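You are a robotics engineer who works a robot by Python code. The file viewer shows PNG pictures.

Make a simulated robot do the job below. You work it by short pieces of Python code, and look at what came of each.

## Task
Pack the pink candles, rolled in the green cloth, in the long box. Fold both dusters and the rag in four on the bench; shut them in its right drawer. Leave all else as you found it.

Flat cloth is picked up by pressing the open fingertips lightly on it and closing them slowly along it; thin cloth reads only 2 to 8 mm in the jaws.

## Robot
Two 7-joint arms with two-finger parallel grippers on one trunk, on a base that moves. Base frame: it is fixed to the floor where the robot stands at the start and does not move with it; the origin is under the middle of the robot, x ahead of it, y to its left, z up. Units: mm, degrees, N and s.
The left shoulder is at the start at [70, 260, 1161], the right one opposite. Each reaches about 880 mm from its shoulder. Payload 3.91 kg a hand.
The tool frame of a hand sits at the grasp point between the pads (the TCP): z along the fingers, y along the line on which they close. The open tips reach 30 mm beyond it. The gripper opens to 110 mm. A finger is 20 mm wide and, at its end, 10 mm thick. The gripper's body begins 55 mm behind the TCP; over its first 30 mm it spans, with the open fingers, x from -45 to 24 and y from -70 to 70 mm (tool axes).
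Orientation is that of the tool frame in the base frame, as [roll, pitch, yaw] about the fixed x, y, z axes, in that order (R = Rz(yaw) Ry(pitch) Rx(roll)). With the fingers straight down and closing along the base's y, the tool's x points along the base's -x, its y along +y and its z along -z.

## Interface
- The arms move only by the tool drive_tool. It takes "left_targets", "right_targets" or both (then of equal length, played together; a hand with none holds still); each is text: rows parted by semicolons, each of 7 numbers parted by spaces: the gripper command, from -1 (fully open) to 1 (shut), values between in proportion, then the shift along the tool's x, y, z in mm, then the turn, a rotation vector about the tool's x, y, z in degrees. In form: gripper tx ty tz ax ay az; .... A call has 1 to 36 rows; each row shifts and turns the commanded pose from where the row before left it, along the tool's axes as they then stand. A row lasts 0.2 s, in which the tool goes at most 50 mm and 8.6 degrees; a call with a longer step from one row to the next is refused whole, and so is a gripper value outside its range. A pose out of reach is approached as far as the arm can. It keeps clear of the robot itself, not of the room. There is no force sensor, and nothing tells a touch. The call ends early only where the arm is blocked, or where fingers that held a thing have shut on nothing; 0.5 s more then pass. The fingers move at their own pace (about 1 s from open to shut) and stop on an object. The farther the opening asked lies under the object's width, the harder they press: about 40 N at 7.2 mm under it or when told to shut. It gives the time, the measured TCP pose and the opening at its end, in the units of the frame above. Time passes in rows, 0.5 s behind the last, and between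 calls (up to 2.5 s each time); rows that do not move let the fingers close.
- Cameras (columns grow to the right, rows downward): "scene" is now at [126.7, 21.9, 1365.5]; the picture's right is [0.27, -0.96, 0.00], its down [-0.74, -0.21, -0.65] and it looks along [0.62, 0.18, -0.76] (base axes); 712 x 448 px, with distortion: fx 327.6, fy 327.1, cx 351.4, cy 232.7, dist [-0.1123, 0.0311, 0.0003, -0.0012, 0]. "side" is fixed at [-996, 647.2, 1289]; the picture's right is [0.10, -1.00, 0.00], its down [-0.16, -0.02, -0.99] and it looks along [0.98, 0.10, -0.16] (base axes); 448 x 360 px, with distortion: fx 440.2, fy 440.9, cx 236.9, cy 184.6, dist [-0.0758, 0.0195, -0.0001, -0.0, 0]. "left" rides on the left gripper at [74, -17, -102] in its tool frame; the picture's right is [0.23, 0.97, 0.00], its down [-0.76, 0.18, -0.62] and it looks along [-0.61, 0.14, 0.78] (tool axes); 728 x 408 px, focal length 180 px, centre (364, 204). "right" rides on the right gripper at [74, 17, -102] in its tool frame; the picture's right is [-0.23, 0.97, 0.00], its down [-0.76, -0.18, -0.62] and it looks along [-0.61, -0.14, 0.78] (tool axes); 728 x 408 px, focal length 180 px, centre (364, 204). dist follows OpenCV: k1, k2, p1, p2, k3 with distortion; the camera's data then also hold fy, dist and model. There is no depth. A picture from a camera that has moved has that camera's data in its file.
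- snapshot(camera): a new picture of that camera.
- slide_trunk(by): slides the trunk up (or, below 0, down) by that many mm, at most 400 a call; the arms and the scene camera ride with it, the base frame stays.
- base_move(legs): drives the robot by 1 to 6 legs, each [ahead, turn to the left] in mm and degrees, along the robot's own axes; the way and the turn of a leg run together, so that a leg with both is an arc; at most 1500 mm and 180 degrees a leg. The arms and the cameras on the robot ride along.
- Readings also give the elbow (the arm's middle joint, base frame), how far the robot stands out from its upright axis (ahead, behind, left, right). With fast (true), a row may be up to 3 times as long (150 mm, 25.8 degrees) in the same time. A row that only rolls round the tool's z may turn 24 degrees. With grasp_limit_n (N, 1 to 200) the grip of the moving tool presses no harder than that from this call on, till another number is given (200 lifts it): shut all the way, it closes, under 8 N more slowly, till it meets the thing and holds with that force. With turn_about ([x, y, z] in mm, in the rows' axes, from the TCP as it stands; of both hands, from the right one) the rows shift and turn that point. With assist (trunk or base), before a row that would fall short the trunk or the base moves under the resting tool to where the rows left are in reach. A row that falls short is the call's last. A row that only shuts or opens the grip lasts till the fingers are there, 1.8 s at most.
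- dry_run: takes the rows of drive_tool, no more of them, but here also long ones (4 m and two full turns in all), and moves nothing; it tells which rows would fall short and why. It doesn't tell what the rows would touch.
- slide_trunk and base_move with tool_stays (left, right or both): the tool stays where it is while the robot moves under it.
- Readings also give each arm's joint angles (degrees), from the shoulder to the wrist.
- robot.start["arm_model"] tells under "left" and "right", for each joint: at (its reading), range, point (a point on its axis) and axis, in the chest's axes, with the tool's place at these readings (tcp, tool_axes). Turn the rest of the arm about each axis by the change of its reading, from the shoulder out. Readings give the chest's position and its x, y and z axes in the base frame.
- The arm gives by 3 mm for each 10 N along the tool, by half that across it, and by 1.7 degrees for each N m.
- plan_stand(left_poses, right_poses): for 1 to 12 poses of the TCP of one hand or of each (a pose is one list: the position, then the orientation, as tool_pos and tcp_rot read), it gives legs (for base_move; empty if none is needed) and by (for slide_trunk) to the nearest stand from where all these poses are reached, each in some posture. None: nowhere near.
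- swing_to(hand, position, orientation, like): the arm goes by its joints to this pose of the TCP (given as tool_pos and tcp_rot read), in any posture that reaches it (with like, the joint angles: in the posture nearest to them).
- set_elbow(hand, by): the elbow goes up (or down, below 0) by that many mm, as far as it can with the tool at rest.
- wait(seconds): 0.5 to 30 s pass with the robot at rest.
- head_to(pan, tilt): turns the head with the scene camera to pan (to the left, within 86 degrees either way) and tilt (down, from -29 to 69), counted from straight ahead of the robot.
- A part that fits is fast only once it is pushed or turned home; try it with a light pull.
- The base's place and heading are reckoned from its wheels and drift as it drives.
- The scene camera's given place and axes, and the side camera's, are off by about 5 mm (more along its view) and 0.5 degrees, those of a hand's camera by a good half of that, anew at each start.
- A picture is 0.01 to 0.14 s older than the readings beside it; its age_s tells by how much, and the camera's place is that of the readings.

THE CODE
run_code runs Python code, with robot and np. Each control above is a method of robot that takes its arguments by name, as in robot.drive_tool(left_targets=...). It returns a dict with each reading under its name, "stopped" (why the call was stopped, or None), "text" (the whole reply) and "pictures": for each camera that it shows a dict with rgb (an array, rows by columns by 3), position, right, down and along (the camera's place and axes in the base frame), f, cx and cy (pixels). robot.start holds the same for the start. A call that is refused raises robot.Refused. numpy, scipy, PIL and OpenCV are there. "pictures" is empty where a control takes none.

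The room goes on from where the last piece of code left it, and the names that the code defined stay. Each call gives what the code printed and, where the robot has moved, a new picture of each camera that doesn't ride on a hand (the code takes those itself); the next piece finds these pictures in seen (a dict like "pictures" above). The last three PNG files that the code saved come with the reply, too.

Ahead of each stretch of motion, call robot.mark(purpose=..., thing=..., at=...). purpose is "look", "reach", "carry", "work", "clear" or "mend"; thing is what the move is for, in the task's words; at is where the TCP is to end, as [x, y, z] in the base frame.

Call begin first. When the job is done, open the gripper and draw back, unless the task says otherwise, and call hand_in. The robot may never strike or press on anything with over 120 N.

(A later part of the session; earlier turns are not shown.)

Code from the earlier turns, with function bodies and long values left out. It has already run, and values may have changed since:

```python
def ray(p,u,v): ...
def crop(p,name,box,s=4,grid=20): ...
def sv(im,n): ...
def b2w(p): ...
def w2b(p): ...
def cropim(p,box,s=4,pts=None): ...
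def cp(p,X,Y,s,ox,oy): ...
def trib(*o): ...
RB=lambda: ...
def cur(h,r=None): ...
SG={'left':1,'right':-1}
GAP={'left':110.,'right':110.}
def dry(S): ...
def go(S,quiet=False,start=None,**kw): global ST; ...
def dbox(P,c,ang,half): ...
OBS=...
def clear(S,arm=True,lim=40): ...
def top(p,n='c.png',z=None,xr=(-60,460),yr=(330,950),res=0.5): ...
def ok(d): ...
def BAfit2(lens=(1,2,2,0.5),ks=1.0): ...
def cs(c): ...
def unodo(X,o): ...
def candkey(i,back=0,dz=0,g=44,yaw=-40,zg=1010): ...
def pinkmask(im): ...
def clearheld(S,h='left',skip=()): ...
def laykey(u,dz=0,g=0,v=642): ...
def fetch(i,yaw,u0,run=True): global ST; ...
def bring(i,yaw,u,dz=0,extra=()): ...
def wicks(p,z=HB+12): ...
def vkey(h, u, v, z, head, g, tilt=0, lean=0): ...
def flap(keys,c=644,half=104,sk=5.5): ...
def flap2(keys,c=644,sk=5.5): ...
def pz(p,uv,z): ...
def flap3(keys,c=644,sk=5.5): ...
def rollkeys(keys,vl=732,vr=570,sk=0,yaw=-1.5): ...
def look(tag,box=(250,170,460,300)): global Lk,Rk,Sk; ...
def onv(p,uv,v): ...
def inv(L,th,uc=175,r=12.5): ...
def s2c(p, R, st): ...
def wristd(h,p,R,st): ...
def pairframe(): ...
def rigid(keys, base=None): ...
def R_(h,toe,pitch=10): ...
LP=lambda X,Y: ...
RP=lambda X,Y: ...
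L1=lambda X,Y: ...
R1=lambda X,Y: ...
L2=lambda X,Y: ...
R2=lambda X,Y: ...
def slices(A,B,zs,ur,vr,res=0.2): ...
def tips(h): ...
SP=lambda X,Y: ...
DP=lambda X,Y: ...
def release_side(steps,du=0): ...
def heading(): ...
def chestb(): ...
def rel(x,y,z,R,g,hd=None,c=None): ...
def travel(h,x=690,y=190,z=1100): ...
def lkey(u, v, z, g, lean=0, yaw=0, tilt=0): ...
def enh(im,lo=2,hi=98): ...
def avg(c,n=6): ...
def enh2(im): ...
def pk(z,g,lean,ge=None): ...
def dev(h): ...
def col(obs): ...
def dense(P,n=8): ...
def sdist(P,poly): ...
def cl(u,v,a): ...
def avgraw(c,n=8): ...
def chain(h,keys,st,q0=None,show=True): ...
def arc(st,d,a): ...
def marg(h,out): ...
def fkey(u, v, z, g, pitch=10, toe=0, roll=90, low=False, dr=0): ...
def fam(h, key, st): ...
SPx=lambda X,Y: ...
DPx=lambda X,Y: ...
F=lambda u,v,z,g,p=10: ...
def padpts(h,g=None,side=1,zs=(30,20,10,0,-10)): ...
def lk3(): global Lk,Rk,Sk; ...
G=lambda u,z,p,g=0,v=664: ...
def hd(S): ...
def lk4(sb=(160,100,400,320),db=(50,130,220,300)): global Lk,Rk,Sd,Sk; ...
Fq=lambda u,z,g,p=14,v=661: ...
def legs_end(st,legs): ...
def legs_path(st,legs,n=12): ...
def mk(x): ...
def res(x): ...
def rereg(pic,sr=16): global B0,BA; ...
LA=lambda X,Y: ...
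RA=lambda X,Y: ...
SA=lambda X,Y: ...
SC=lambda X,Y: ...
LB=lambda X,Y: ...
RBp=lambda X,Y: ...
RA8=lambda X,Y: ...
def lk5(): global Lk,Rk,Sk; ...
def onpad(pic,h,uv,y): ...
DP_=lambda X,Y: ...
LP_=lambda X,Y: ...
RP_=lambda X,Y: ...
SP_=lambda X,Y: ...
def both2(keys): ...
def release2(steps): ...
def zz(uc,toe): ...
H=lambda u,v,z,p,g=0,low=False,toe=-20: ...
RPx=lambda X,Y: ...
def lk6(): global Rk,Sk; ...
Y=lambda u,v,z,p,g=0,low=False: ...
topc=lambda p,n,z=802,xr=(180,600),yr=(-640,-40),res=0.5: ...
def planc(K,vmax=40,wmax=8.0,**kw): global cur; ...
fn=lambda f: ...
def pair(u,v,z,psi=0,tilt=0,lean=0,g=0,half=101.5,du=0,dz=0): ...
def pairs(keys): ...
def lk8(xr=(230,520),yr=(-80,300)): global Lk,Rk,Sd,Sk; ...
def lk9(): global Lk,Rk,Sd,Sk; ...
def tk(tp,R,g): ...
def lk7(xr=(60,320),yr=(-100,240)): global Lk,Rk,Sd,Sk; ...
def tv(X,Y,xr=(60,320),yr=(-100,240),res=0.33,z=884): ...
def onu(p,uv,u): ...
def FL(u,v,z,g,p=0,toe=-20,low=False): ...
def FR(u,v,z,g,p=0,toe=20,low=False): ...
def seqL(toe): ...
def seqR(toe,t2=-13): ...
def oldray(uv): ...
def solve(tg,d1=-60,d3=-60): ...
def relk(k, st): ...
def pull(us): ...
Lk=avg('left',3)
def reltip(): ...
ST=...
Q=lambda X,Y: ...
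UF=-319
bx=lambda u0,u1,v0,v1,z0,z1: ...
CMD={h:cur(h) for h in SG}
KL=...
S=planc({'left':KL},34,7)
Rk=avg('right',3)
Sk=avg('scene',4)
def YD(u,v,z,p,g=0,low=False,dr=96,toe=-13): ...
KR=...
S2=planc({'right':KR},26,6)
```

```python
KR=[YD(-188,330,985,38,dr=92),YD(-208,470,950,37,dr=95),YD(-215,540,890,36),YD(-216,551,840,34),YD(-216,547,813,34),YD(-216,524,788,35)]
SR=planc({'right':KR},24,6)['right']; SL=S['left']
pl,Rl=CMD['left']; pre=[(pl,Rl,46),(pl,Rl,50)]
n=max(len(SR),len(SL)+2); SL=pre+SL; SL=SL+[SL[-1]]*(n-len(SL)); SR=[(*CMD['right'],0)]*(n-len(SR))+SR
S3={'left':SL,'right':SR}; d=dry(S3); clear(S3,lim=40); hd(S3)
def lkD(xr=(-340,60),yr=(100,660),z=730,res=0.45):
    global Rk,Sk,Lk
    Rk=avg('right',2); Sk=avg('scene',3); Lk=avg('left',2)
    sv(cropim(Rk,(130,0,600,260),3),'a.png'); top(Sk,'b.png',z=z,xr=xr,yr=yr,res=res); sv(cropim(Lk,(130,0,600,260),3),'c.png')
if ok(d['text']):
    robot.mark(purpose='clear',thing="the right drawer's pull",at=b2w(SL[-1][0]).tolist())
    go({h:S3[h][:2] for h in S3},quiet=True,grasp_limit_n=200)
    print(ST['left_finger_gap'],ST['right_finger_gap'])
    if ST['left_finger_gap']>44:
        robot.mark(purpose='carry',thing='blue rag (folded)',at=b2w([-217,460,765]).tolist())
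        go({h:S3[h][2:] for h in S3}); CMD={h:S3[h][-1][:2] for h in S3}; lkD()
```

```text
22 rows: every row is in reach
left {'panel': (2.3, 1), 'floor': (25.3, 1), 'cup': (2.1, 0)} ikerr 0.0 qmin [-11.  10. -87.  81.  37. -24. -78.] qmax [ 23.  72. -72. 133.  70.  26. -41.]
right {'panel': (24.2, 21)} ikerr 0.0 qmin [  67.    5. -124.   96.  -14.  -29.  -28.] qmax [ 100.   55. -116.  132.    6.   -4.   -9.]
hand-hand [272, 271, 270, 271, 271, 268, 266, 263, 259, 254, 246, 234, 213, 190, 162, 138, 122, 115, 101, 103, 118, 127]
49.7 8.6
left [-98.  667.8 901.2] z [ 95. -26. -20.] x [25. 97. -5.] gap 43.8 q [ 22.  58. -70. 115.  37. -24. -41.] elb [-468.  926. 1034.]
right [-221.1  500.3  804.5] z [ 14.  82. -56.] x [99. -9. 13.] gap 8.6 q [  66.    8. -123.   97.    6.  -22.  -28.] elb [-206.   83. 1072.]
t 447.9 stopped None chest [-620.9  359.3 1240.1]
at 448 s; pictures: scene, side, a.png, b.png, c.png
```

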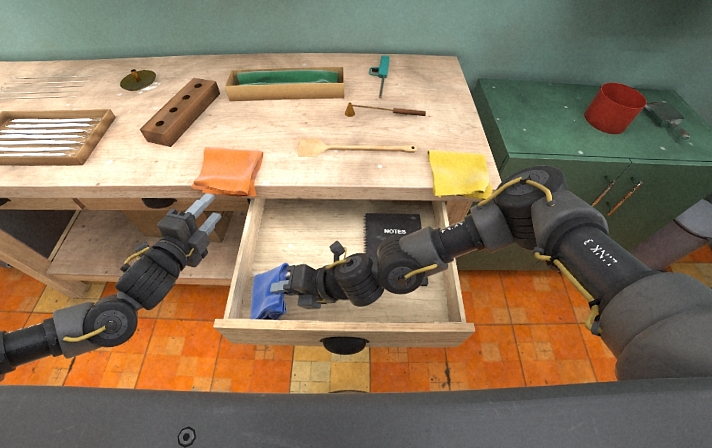

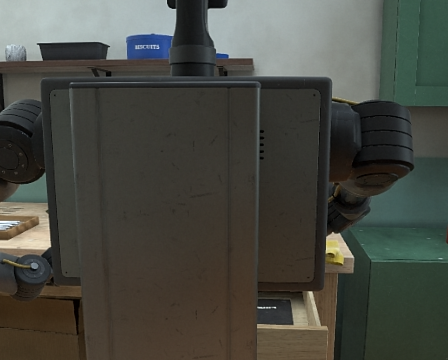

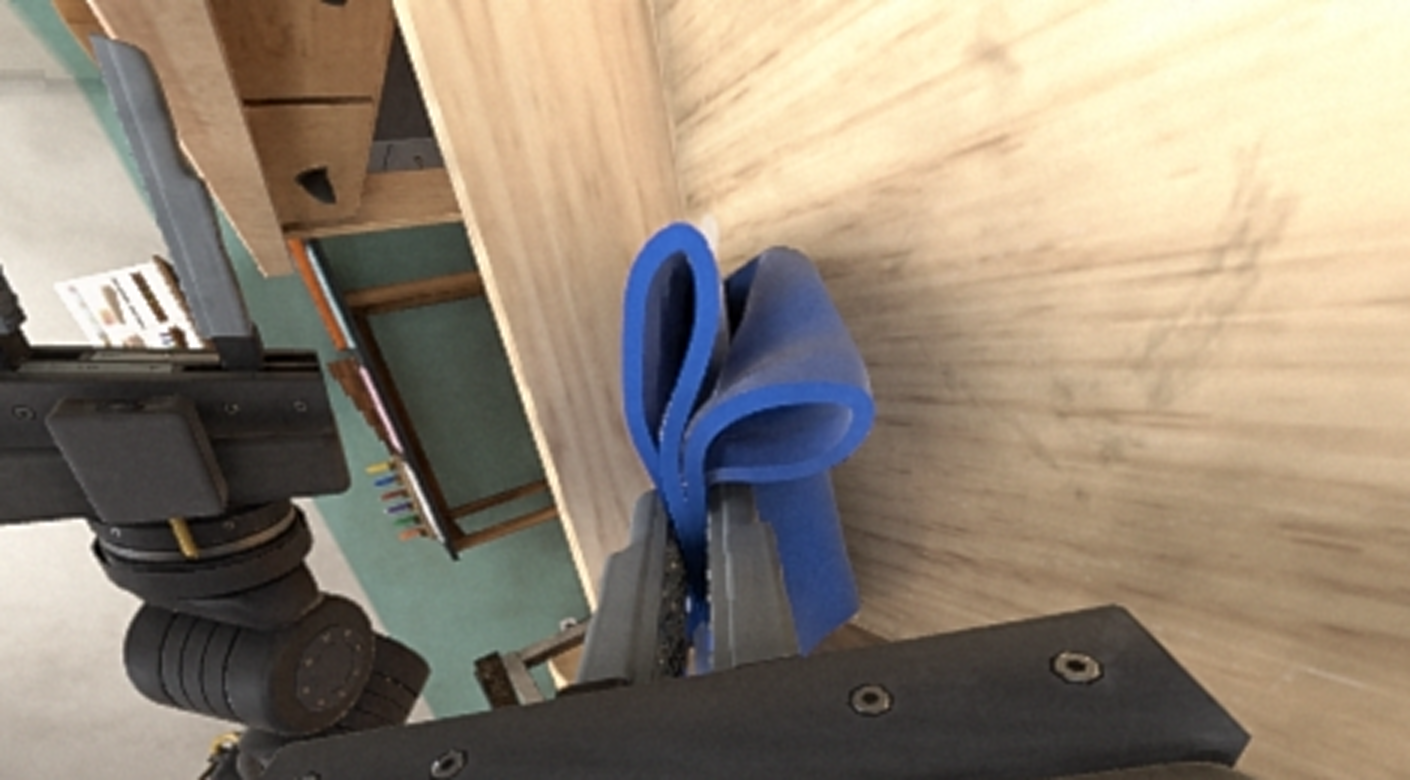

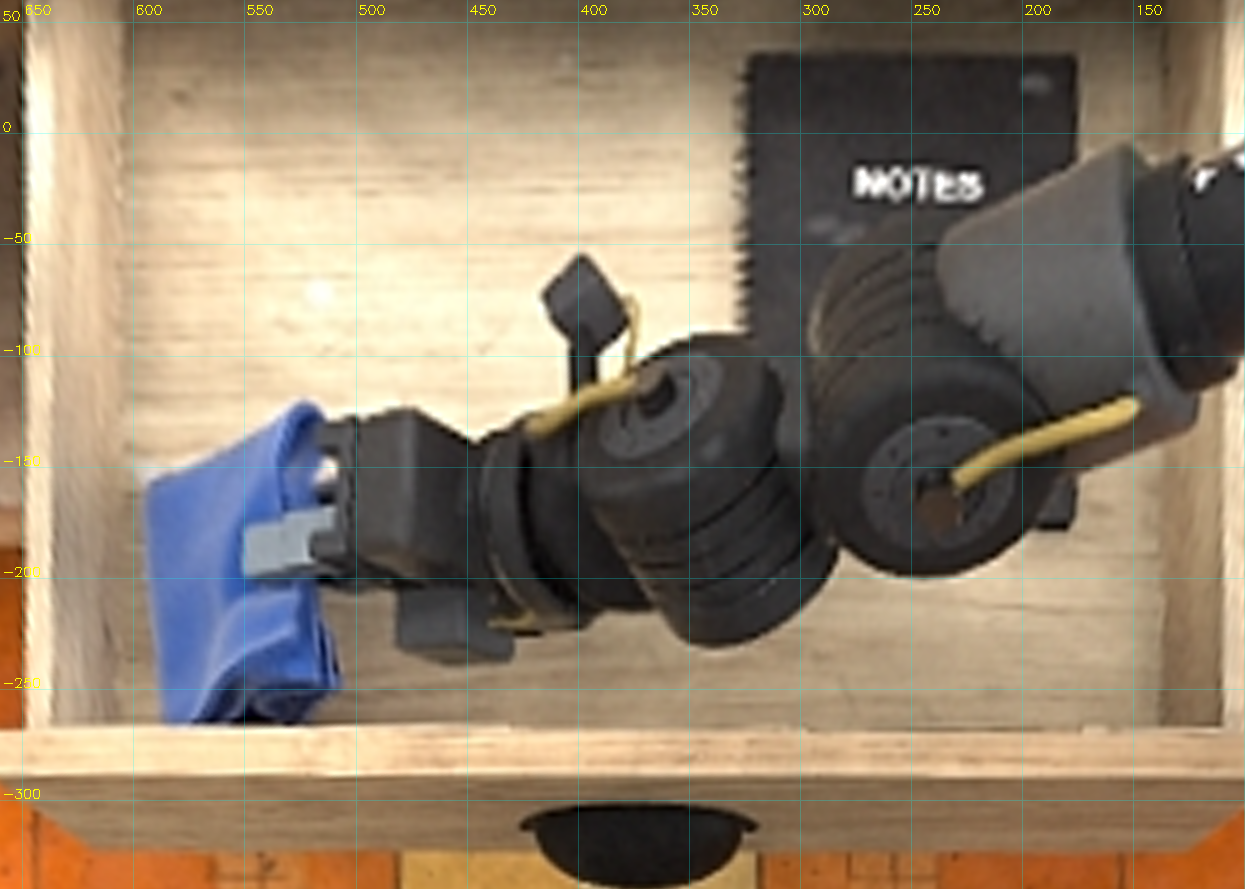

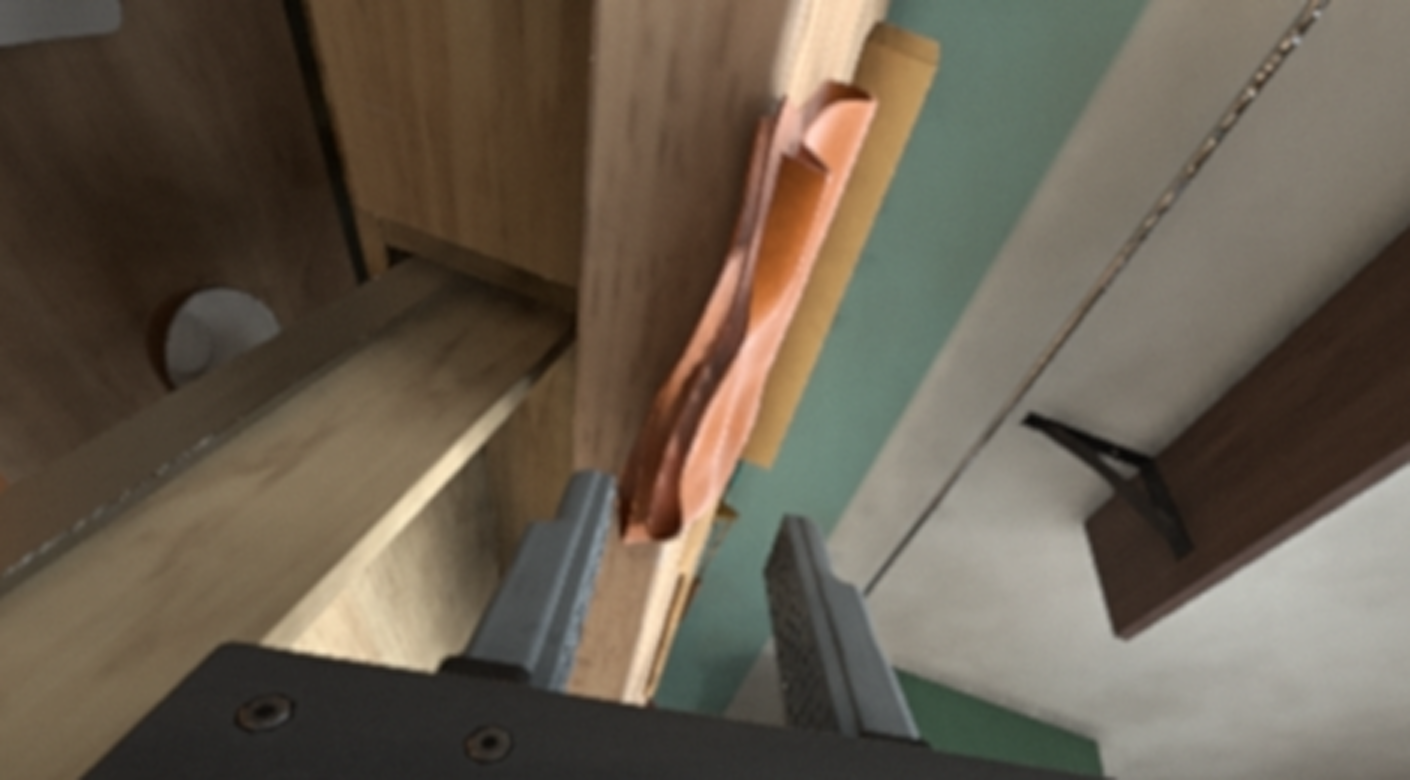

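```python
S=planc({'right':[YD(-204,502,776,36),YD(-199,492,767,36),YD(-205,488,757,37),YD(-214,486,749,37),YD(-219,485,745,37)]},10,5); d=dry(S); clear(S,lim=40)
if ok(d['text']):
    go(S,start=CMD); CMD['right']=S['right'][-1][:2]; dev('right'); lkD()
```

```text
9 rows: every row is in reach
right {'panel': (9.8, 8), 'floor': (13.7, 8), 'cup': (39.2, 8)} ikerr 0.0 qmin [  63.    8. -126.   94.    6.  -21.  -33.] qmax [  67.   11. -123.   96.    9.  -17.  -28.]
left [-97.7 668.  901.1] z [ 94. -26. -20.] x [25. 97. -5.] gap 43.8 q [ 22.  58. -70. 115.  37. -24. -41.] elb [-468.  927. 1034.]
right [-223.7  462.   762.1] z [ 15.  80. -58.] x [99. -8. 14.] gap 8.6 q [  61.   12. -123.   94.    7.  -19.  -35.] elb [-223.   53. 1045.]
t 450.1 stopped None chest [-620.7  359.1 1240.3]
right dpos [-0.4  1.  -0.5] drot(bench axes) [ 0.3 -0.1 -0.2] tip [-219.3  486.   744.6] gap 8.6
at 450 s; pictures: scene, side, a.png, b.png, c.png
```

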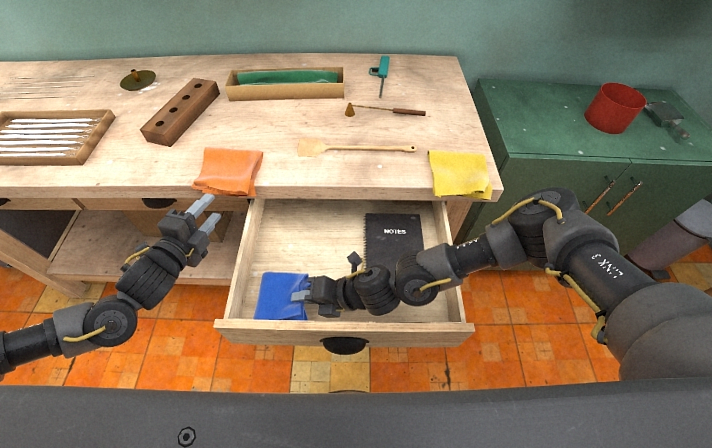

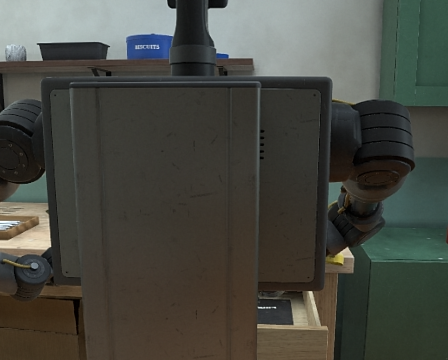

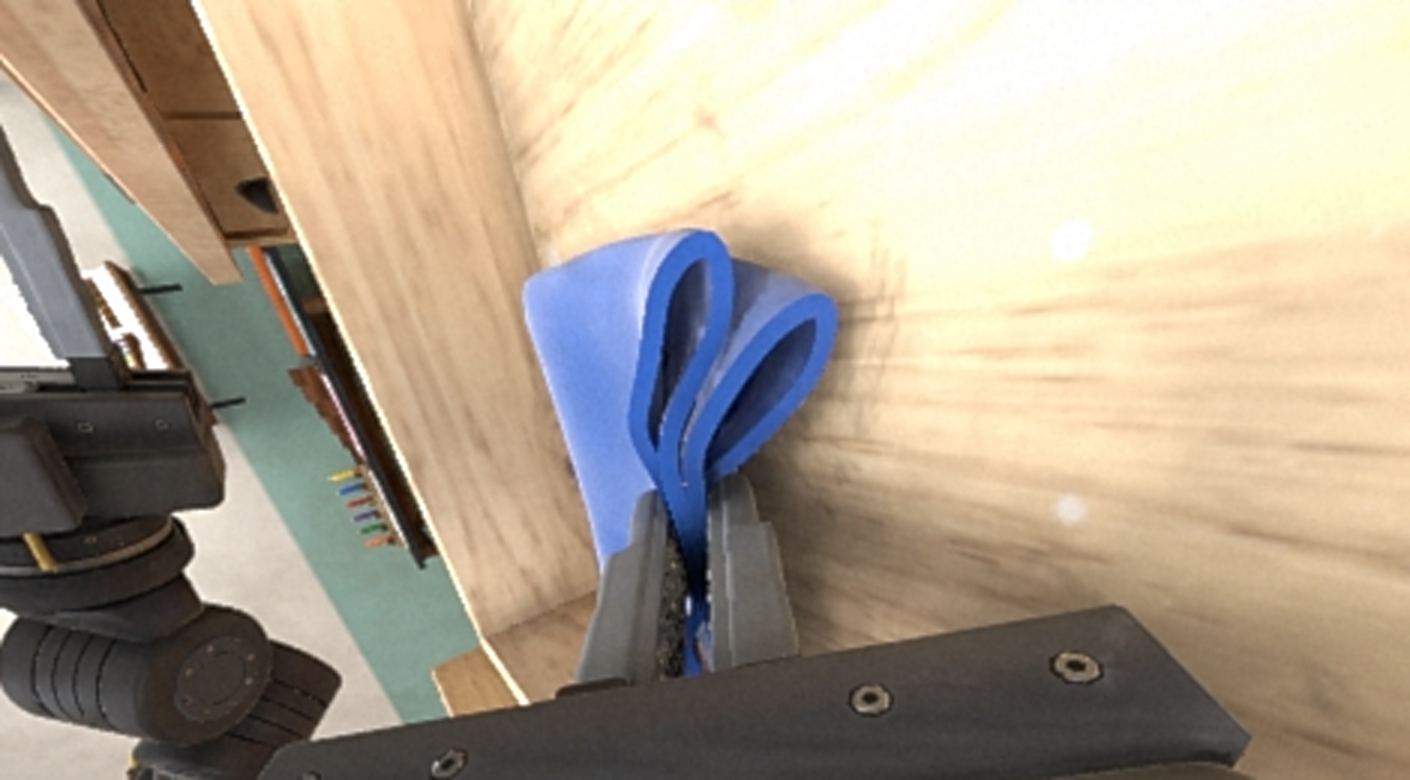

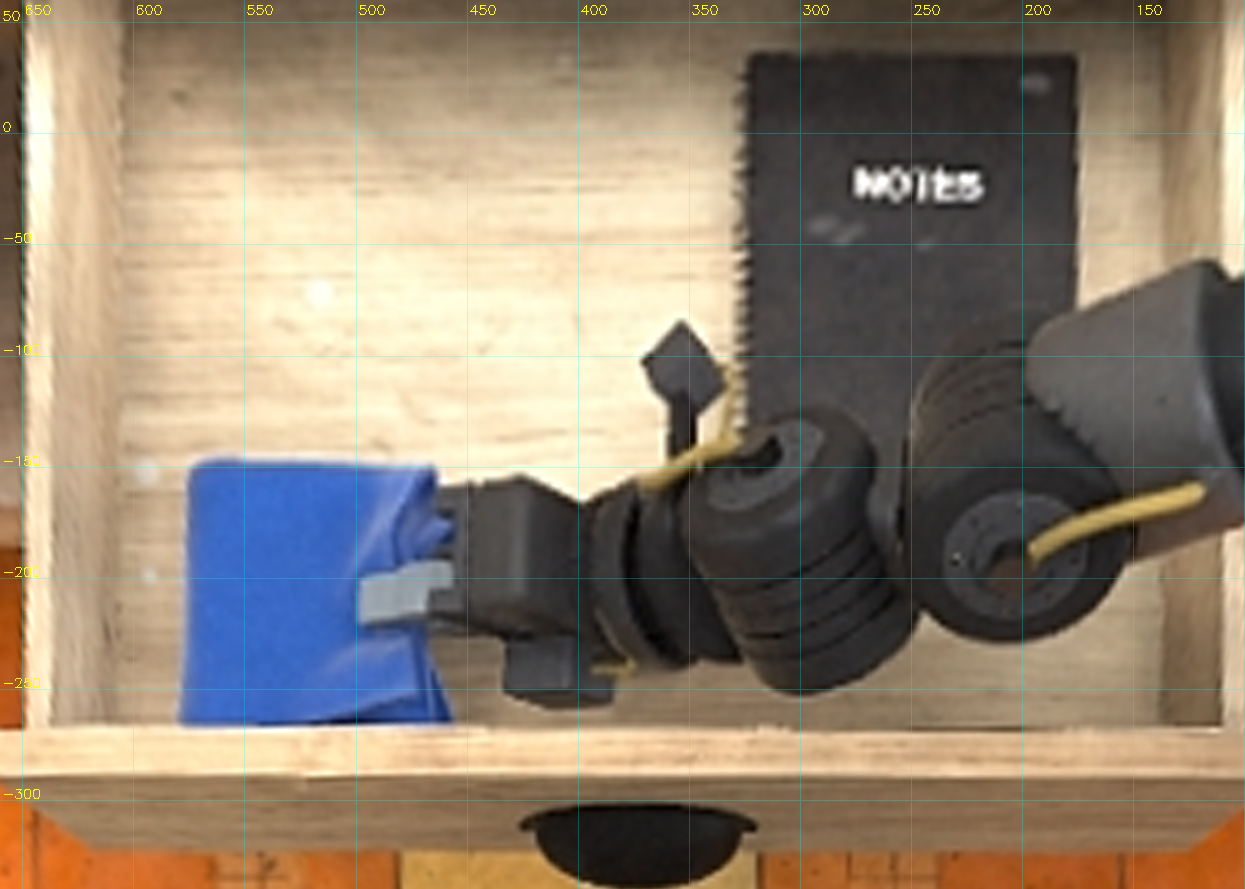

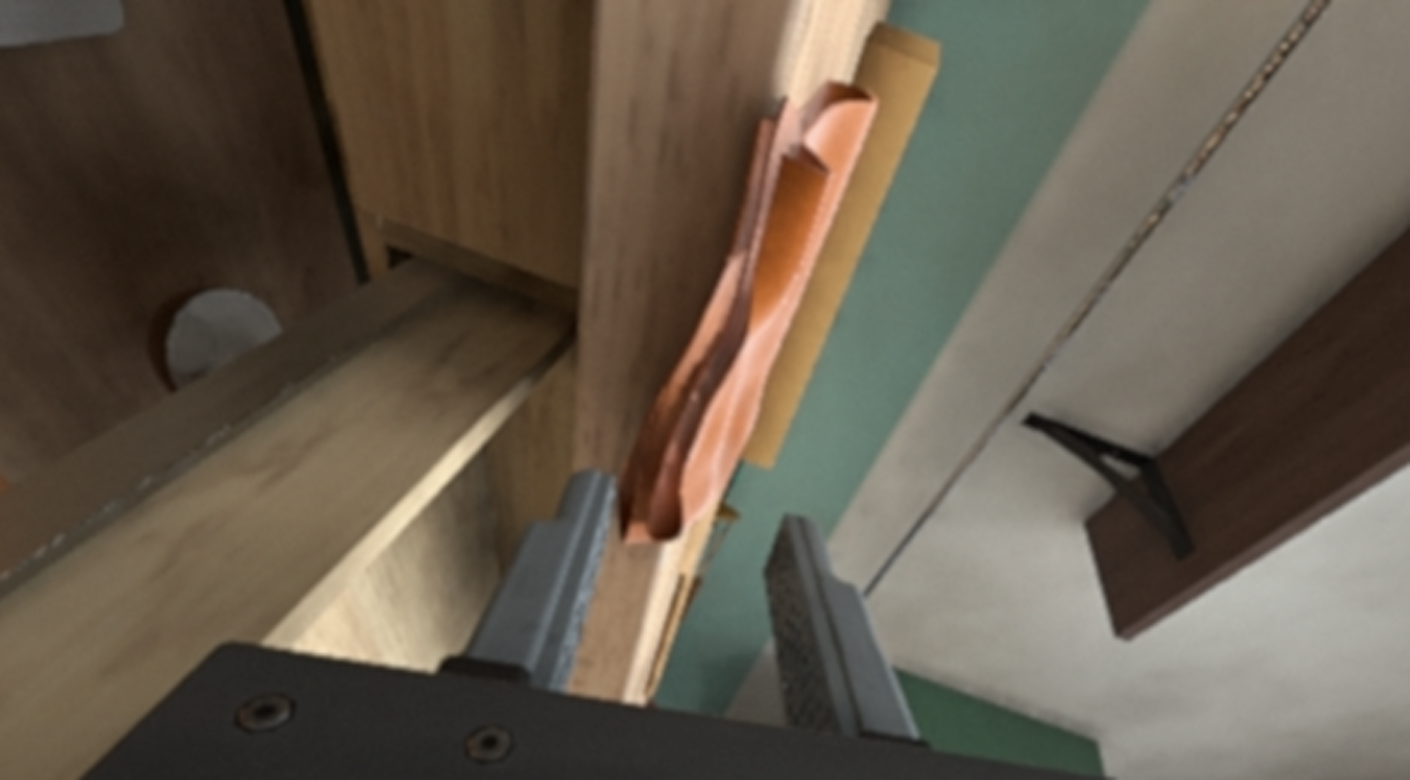

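```python
SR=[YD(-220,492,743,37),YD(-221,498,742,37),YD(-221,496,738,38,18,True),YD(-221,495,737,39,28,True),YD(-221,490,736,42,32,True),YD(-220,480,735,46,32,True),YD(-219,467,735,50,32,True),YD(-218,452,738,52,32,True),YD(-216,436,756,52,32,True),YD(-212,415,790,50,34,True)]
S={'right':SR}; d=dry(S); clear(S,lim=40)
if ok(d['text']):
    go({'right':SR[:2]},start=CMD,quiet=True); CMD['right']=SR[1][:2]
    robot.mark(purpose='clear',thing='blue rag (folded)',at=b2w(SR[-1][0]).tolist())
    go({'right':SR[2:]},start=CMD); CMD['right']=S['right'][-1][:2]; lkD()
```

```text
10 rows: every row is in reach
right {'panel': (6.3, 1), 'floor': (4.4, 5), 'cup': (36.9, 4)} ikerr 0.0 qmin [  61.    7. -123.   93.  -13.  -30.  -34.] qmax [  75.   16. -122.  111.    6.  -19.  -21.]
left [-97.6 668.4 900.8] z [ 94. -26. -20.] x [25. 97. -5.] gap 43.8 q [ 22.  58. -70. 115.  37. -24. -41.] elb [-468.  927. 1034.]
right [-218.9  409.7  822.7] z [ 16.  65. -74.] x [98. -5. 17.] gap 35.2 q [  74.   16. -121.  111.  -13.  -30.  -21.] elb [-190.   28. 1126.]
t 453.1 stopped None chest [-620.5  359.7 1240.3]
at 453 s; pictures: scene, side, a.png, b.png, c.png
```

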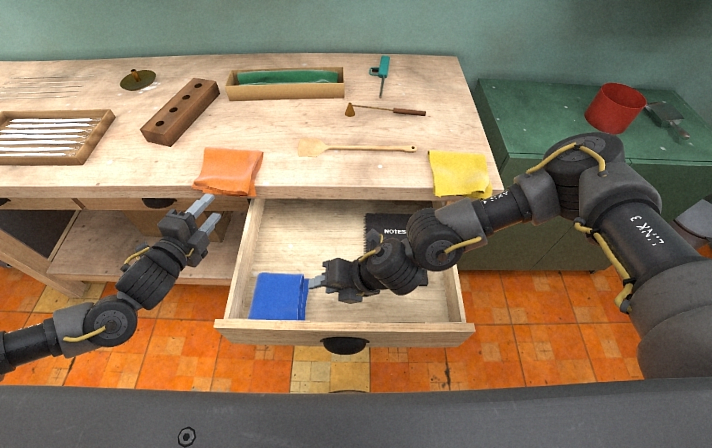

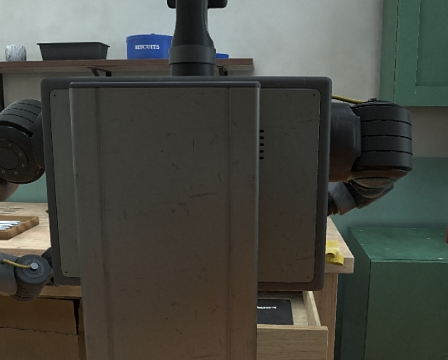

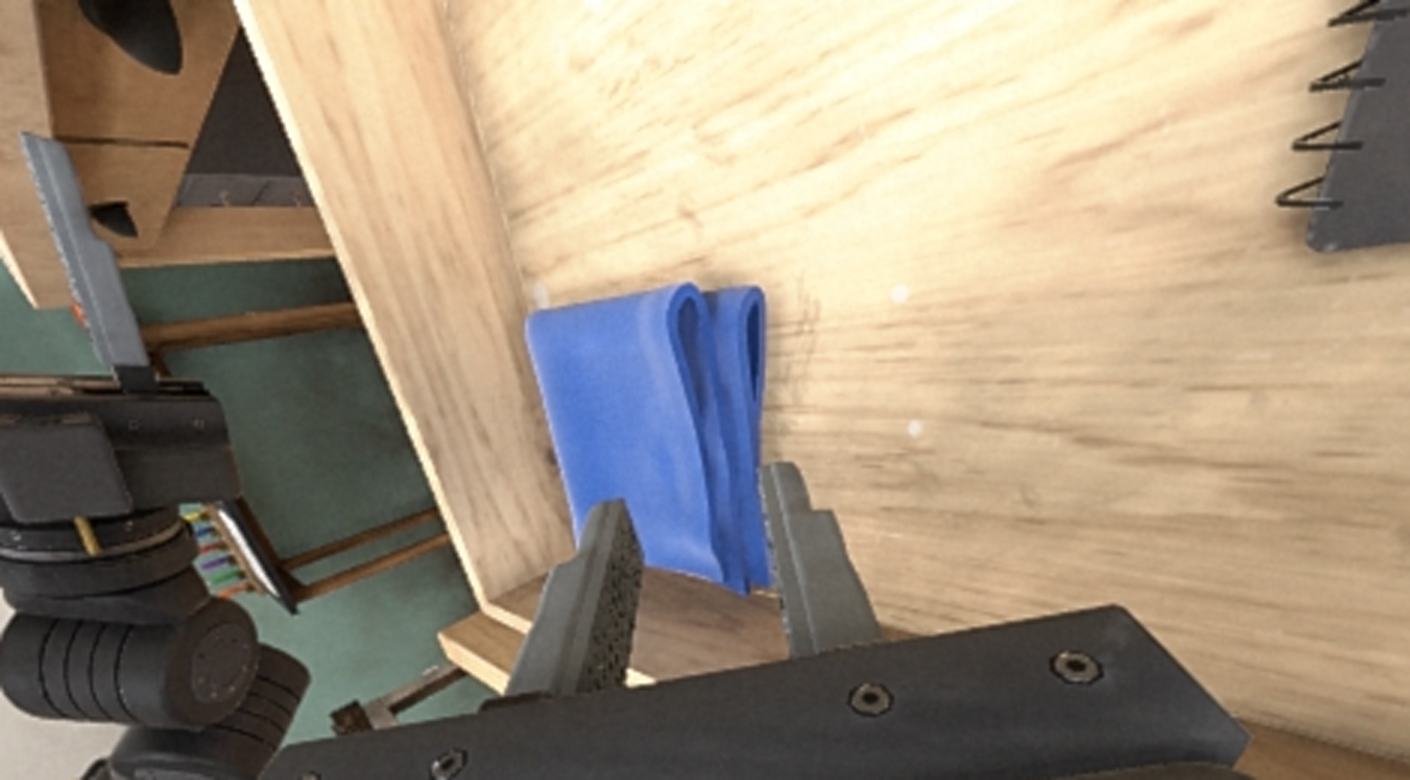

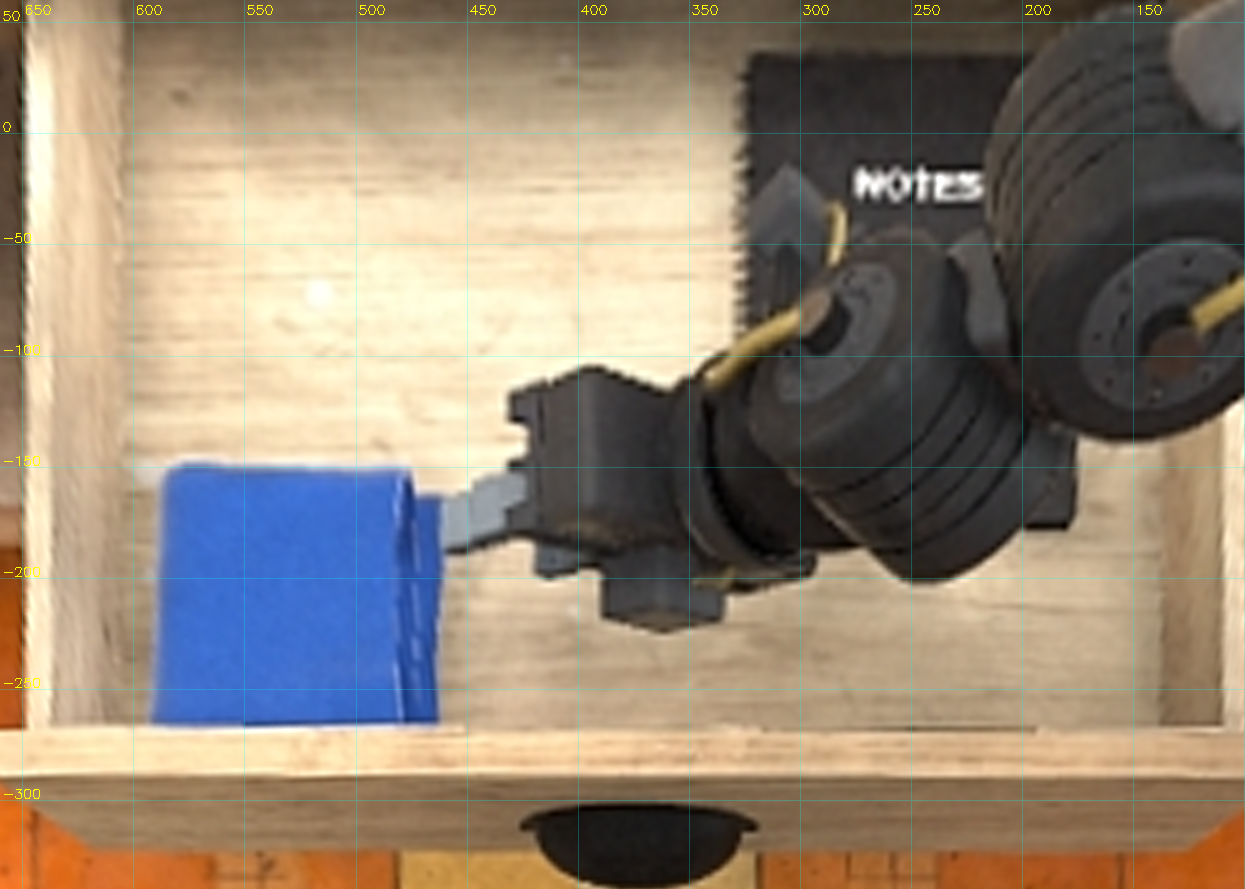

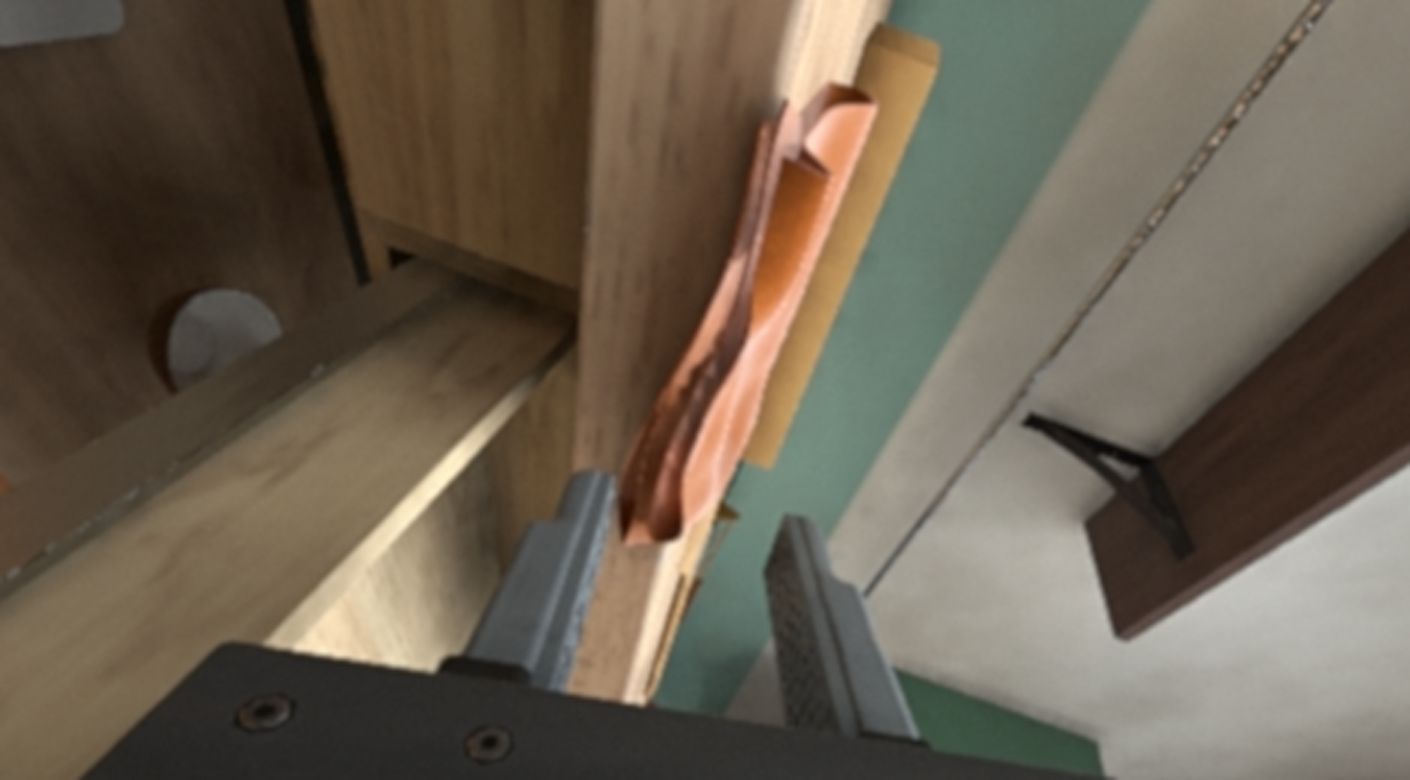

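```python
Sk=avg('scene',8); Lk=avg('left',4)
top(Sk,'a.png',z=878,xr=(-70,150),yr=(540,780),res=0.25); top(Sk,'b.png',z=878,xr=(-70,150),yr=(-20,220),res=0.25)
sv(cropim(Lk,(310,10,440,200),6,[b2w([u,v,z]) for u,z in((-2,880),(-2,835)) for v in range(560,780,20)]),'c.png')
c0=chestb(); stF=(c0[0],c0[1],c0[2],heading())
for toe in (0,6,12):
    YS=lambda u,v,z,p,g=0,low=False,dr=90: fkey(u,v,z,g,p,toe,90,low,dr)
    ks=[YS(-185,340,880,42,40,dr=70),YS(-130,210,915,26,42,dr=32),YS(-60,108,880,12,42,dr=3),YS(-5,104,850,8,42,True,dr=0),YS(-5,104,882,3,0,dr=0),YS(-35,108,950,18,dr=4),YS(-110,200,985,32,dr=40),YS(-210,360,950,38,dr=82),YS(-226,425,840,35),YS(-226,335,745,36)]
    o=chain('right',ks,stF,show=(toe==6)); print(toe,marg('right',o),np.min([x[0] for x in o],0).round(),np.max([x[0] for x in o],0).round())
```

```text
0 (8, np.float64(0.0)) [  32.   26. -119.  100.  -19.  -57.  -63.] [ 84.  60. -90. 136.  73.   1.  -1.]
[-185.  340.  880.] q [  82.   36. -119.  121.  -12.  -18.   -9.] err 0.0 0.0 elb [-223.  -91. 1179.] wr [-219.  179. 1026.] wr_c [ 397. -189. -214.]
[-130.  210.  915.] q [  62.   56. -113.  131.   27.  -38.  -31.] err 0.0 0.0 elb [-339. -194. 1118.] wr [-285.   86. 1011.] wr_c [ 330. -281. -229.]
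[-60. 108. 880.] q [  41.   49. -105.  114.   69.  -36.  -51.] err 0.0 0.0 elb [-367. -159. 1029.] wr [-273.   74.  926.] wr_c [ 342. -294. -315.]
[ -2. 104. 871.] q [  43.   44. -102.  101.   65.  -35.  -43.] err 0.0 0.0 elb [-343. -134. 1021.] wr [-219.   81.  901.] wr_c [ 396. -288. -339.]
[ -5. 104. 882.] q [  41.   43. -102.  100.   70.  -31.  -46.] err 0.0 0.0 elb [-347. -128. 1012.] wr [-223.   81.  893.] wr_c [ 391. -287. -347.]
[-35. 108. 950.] q [  54.   55. -103.  124.   50.  -51.  -40.] err 0.0 0.0 elb [-347. -188. 1094.] wr [-241.   71. 1018.] wr_c [ 373. -298. -223.]
[-110.  200.  985.] q [  86.   61. -113.  132.   -8.  -29.   -1.] err 0.0 0.0 elb [-330. -211. 1214.] wr [-237.   63. 1101.] wr_c [ 377. -305. -139.]
[-210.  360.  950.] q [  88.   36. -114.  125.  -17.   -8.   -9.] err 0.0 0.0 elb [-220.  -93. 1215.] wr [-211.  186. 1085.] wr_c [ 405. -183. -156.]
[-226.  425.  840.] q [  73.   24. -117.  107.   -9.   -2.  -24.] err 0.0 0.0 elb [-205.  -21. 1124.] wr [-203.  246.  966.] wr_c [ 415. -123. -275.]
[-226.  335.  745.] q [  65.   31. -123.   97.   -3.    9.  -37.] err 0.0 0.0 elb [-242.  -67. 1085.] wr [-203.  158.  874.] wr_c [ 413. -211. -367.]
6 (12, np.float64(0.0)) [  41.   24. -123.   97.  -17.  -51.  -51.] [  88.   61. -102.  132.   70.    9.   -1.]
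12 (15, np.float64(0.0)) [  44.   23. -123.   93.  -18.  -43.  -42.] [  88.   62. -105.  129.   65.   17.   -2.]
at 453 s; pictures: a.png, b.png, c.png
```

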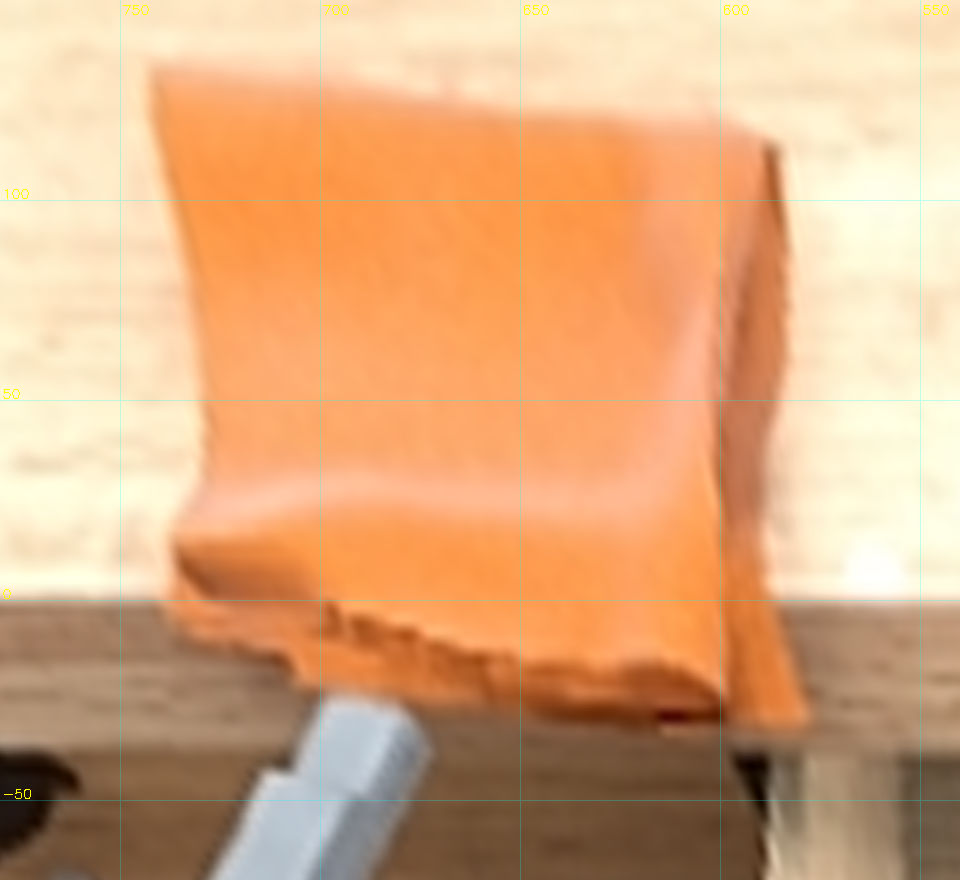

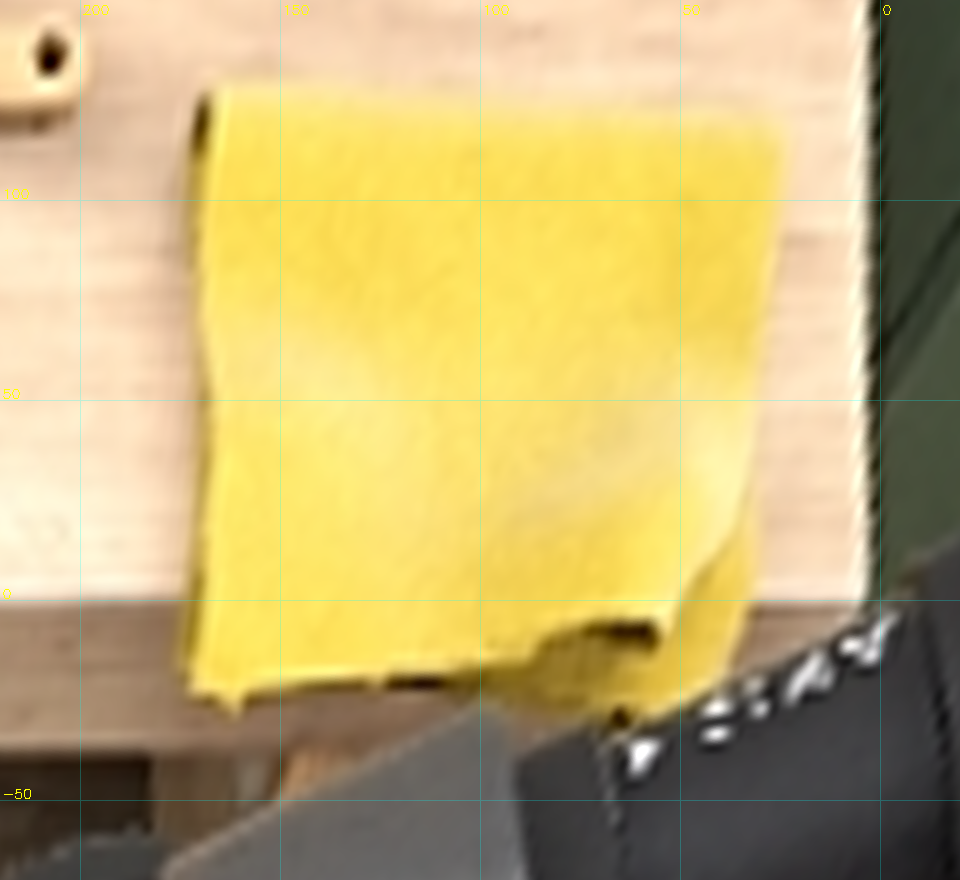

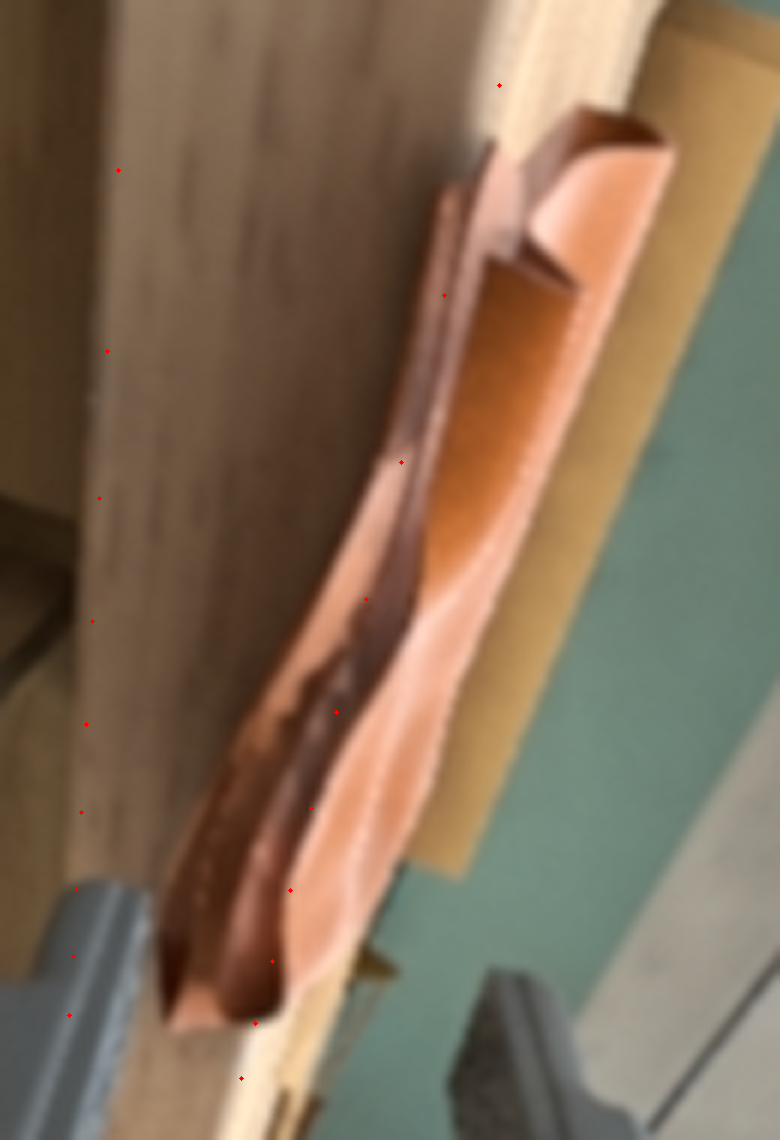

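```python
TY=8; TO=-15
YS=lambda u,v,z,p,g=0,low=False,dr=0: fkey(u,v,z,g,p,TY,90,low,dr)
OS=lambda u,v,z,p,g=0,low=False,dr=0: fkey(u,v,z,g,p,TO,-90,low,dr)
KR=[YS(-185,345,872,43,38,dr=66),YS(-130,215,912,26,42,dr=31),YS(-68,115,888,13,44,dr=4),YS(-44,104,852,10,44,True)]
SR=planc({'right':KR},32,8)['right']; SL=planc({'left':[OS(-58,657,880,11,46),OS(-44,655,849,10,46,True)]},12,5)['left']
SL=[(*CMD['left'],44)]*(len(SR)-len(SL))+SL
S={'left':SL,'right':SR}; d=dry(S); clear(S,lim=40)
def lkE():
    global Rk,Sk,Lk
    Rk=avg('right',3); Lk=avg('left',3); Sk=avg('scene',4)
    e=lambda vs:[b2w([-1.5,v,z]) for z in (880,835) for v in vs]
    sv(np.hstack([cropim(Lk,(290,20,430,220),5,e(range(560,780,20))+padpts('left',side=-1)),cropim(Rk,(290,20,430,220),5,e(range(0,220,20))+padpts('right'))]),'a.png')
    sv(np.hstack([cropim(Sk,(185,140,275,225),8),cropim(Sk,(420,140,510,225),8)]),'b.png')
if ok(d['text']):
    robot.mark(purpose='reach',thing='yellow and orange dusters (folded)',at=b2w([-35,100,884]).tolist())
    go(S,start=CMD); CMD={h:S[h][-1][:2] for h in S}; dev('left'); dev('right'); lkE()
```

```text
15 rows: every row is in reach
left {'bench': (36.3, 14), 'wallL': (26.8, 14)} ikerr 0.0 qmin [ 22.  53. -71. 106.  36. -24. -41.] qmax [ 24.  58. -71. 115.  37. -19. -40.]
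right {'bench': (38.2, 14), 'panel': (35.5, 0), 'wallR': (23.3, 14)} ikerr 0.0 qmin [  41.   19. -121.  109.  -14.  -38.  -49.] qmax [  80.   56. -103.  130.   67.  -21.   -7.]
left [-68.6 663.1 876.7] z [ 95. -26. -17.] x [25. 97. -4.] gap 46.6 q [ 24.  53. -72. 106.  37. -19. -40.] elb [-450.  908. 1016.]
right [-69.5 101.5 878.2] z [ 97.  14. -17.] x [ 14. -99.  -2.] gap 44.2 q [  40.   47. -102.  109.   67.  -35.  -48.] elb [-363. -151. 1023.]
t 457.2 stopped None chest [-620.8  358.9 1240.9]
left dpos [-0.1  0.3  0. ] drot(bench axes) [0.1 0.  0. ] tip [-40.1 655.3 871.7] gap 46.6
right dpos [-0.1  1.6 -0.6] drot(bench axes) [-0.1  0.1  0.2] tip [-40.3 105.7 873. ] gap 44.2
at 457 s; pictures: scene, side, a.png, b.png
```

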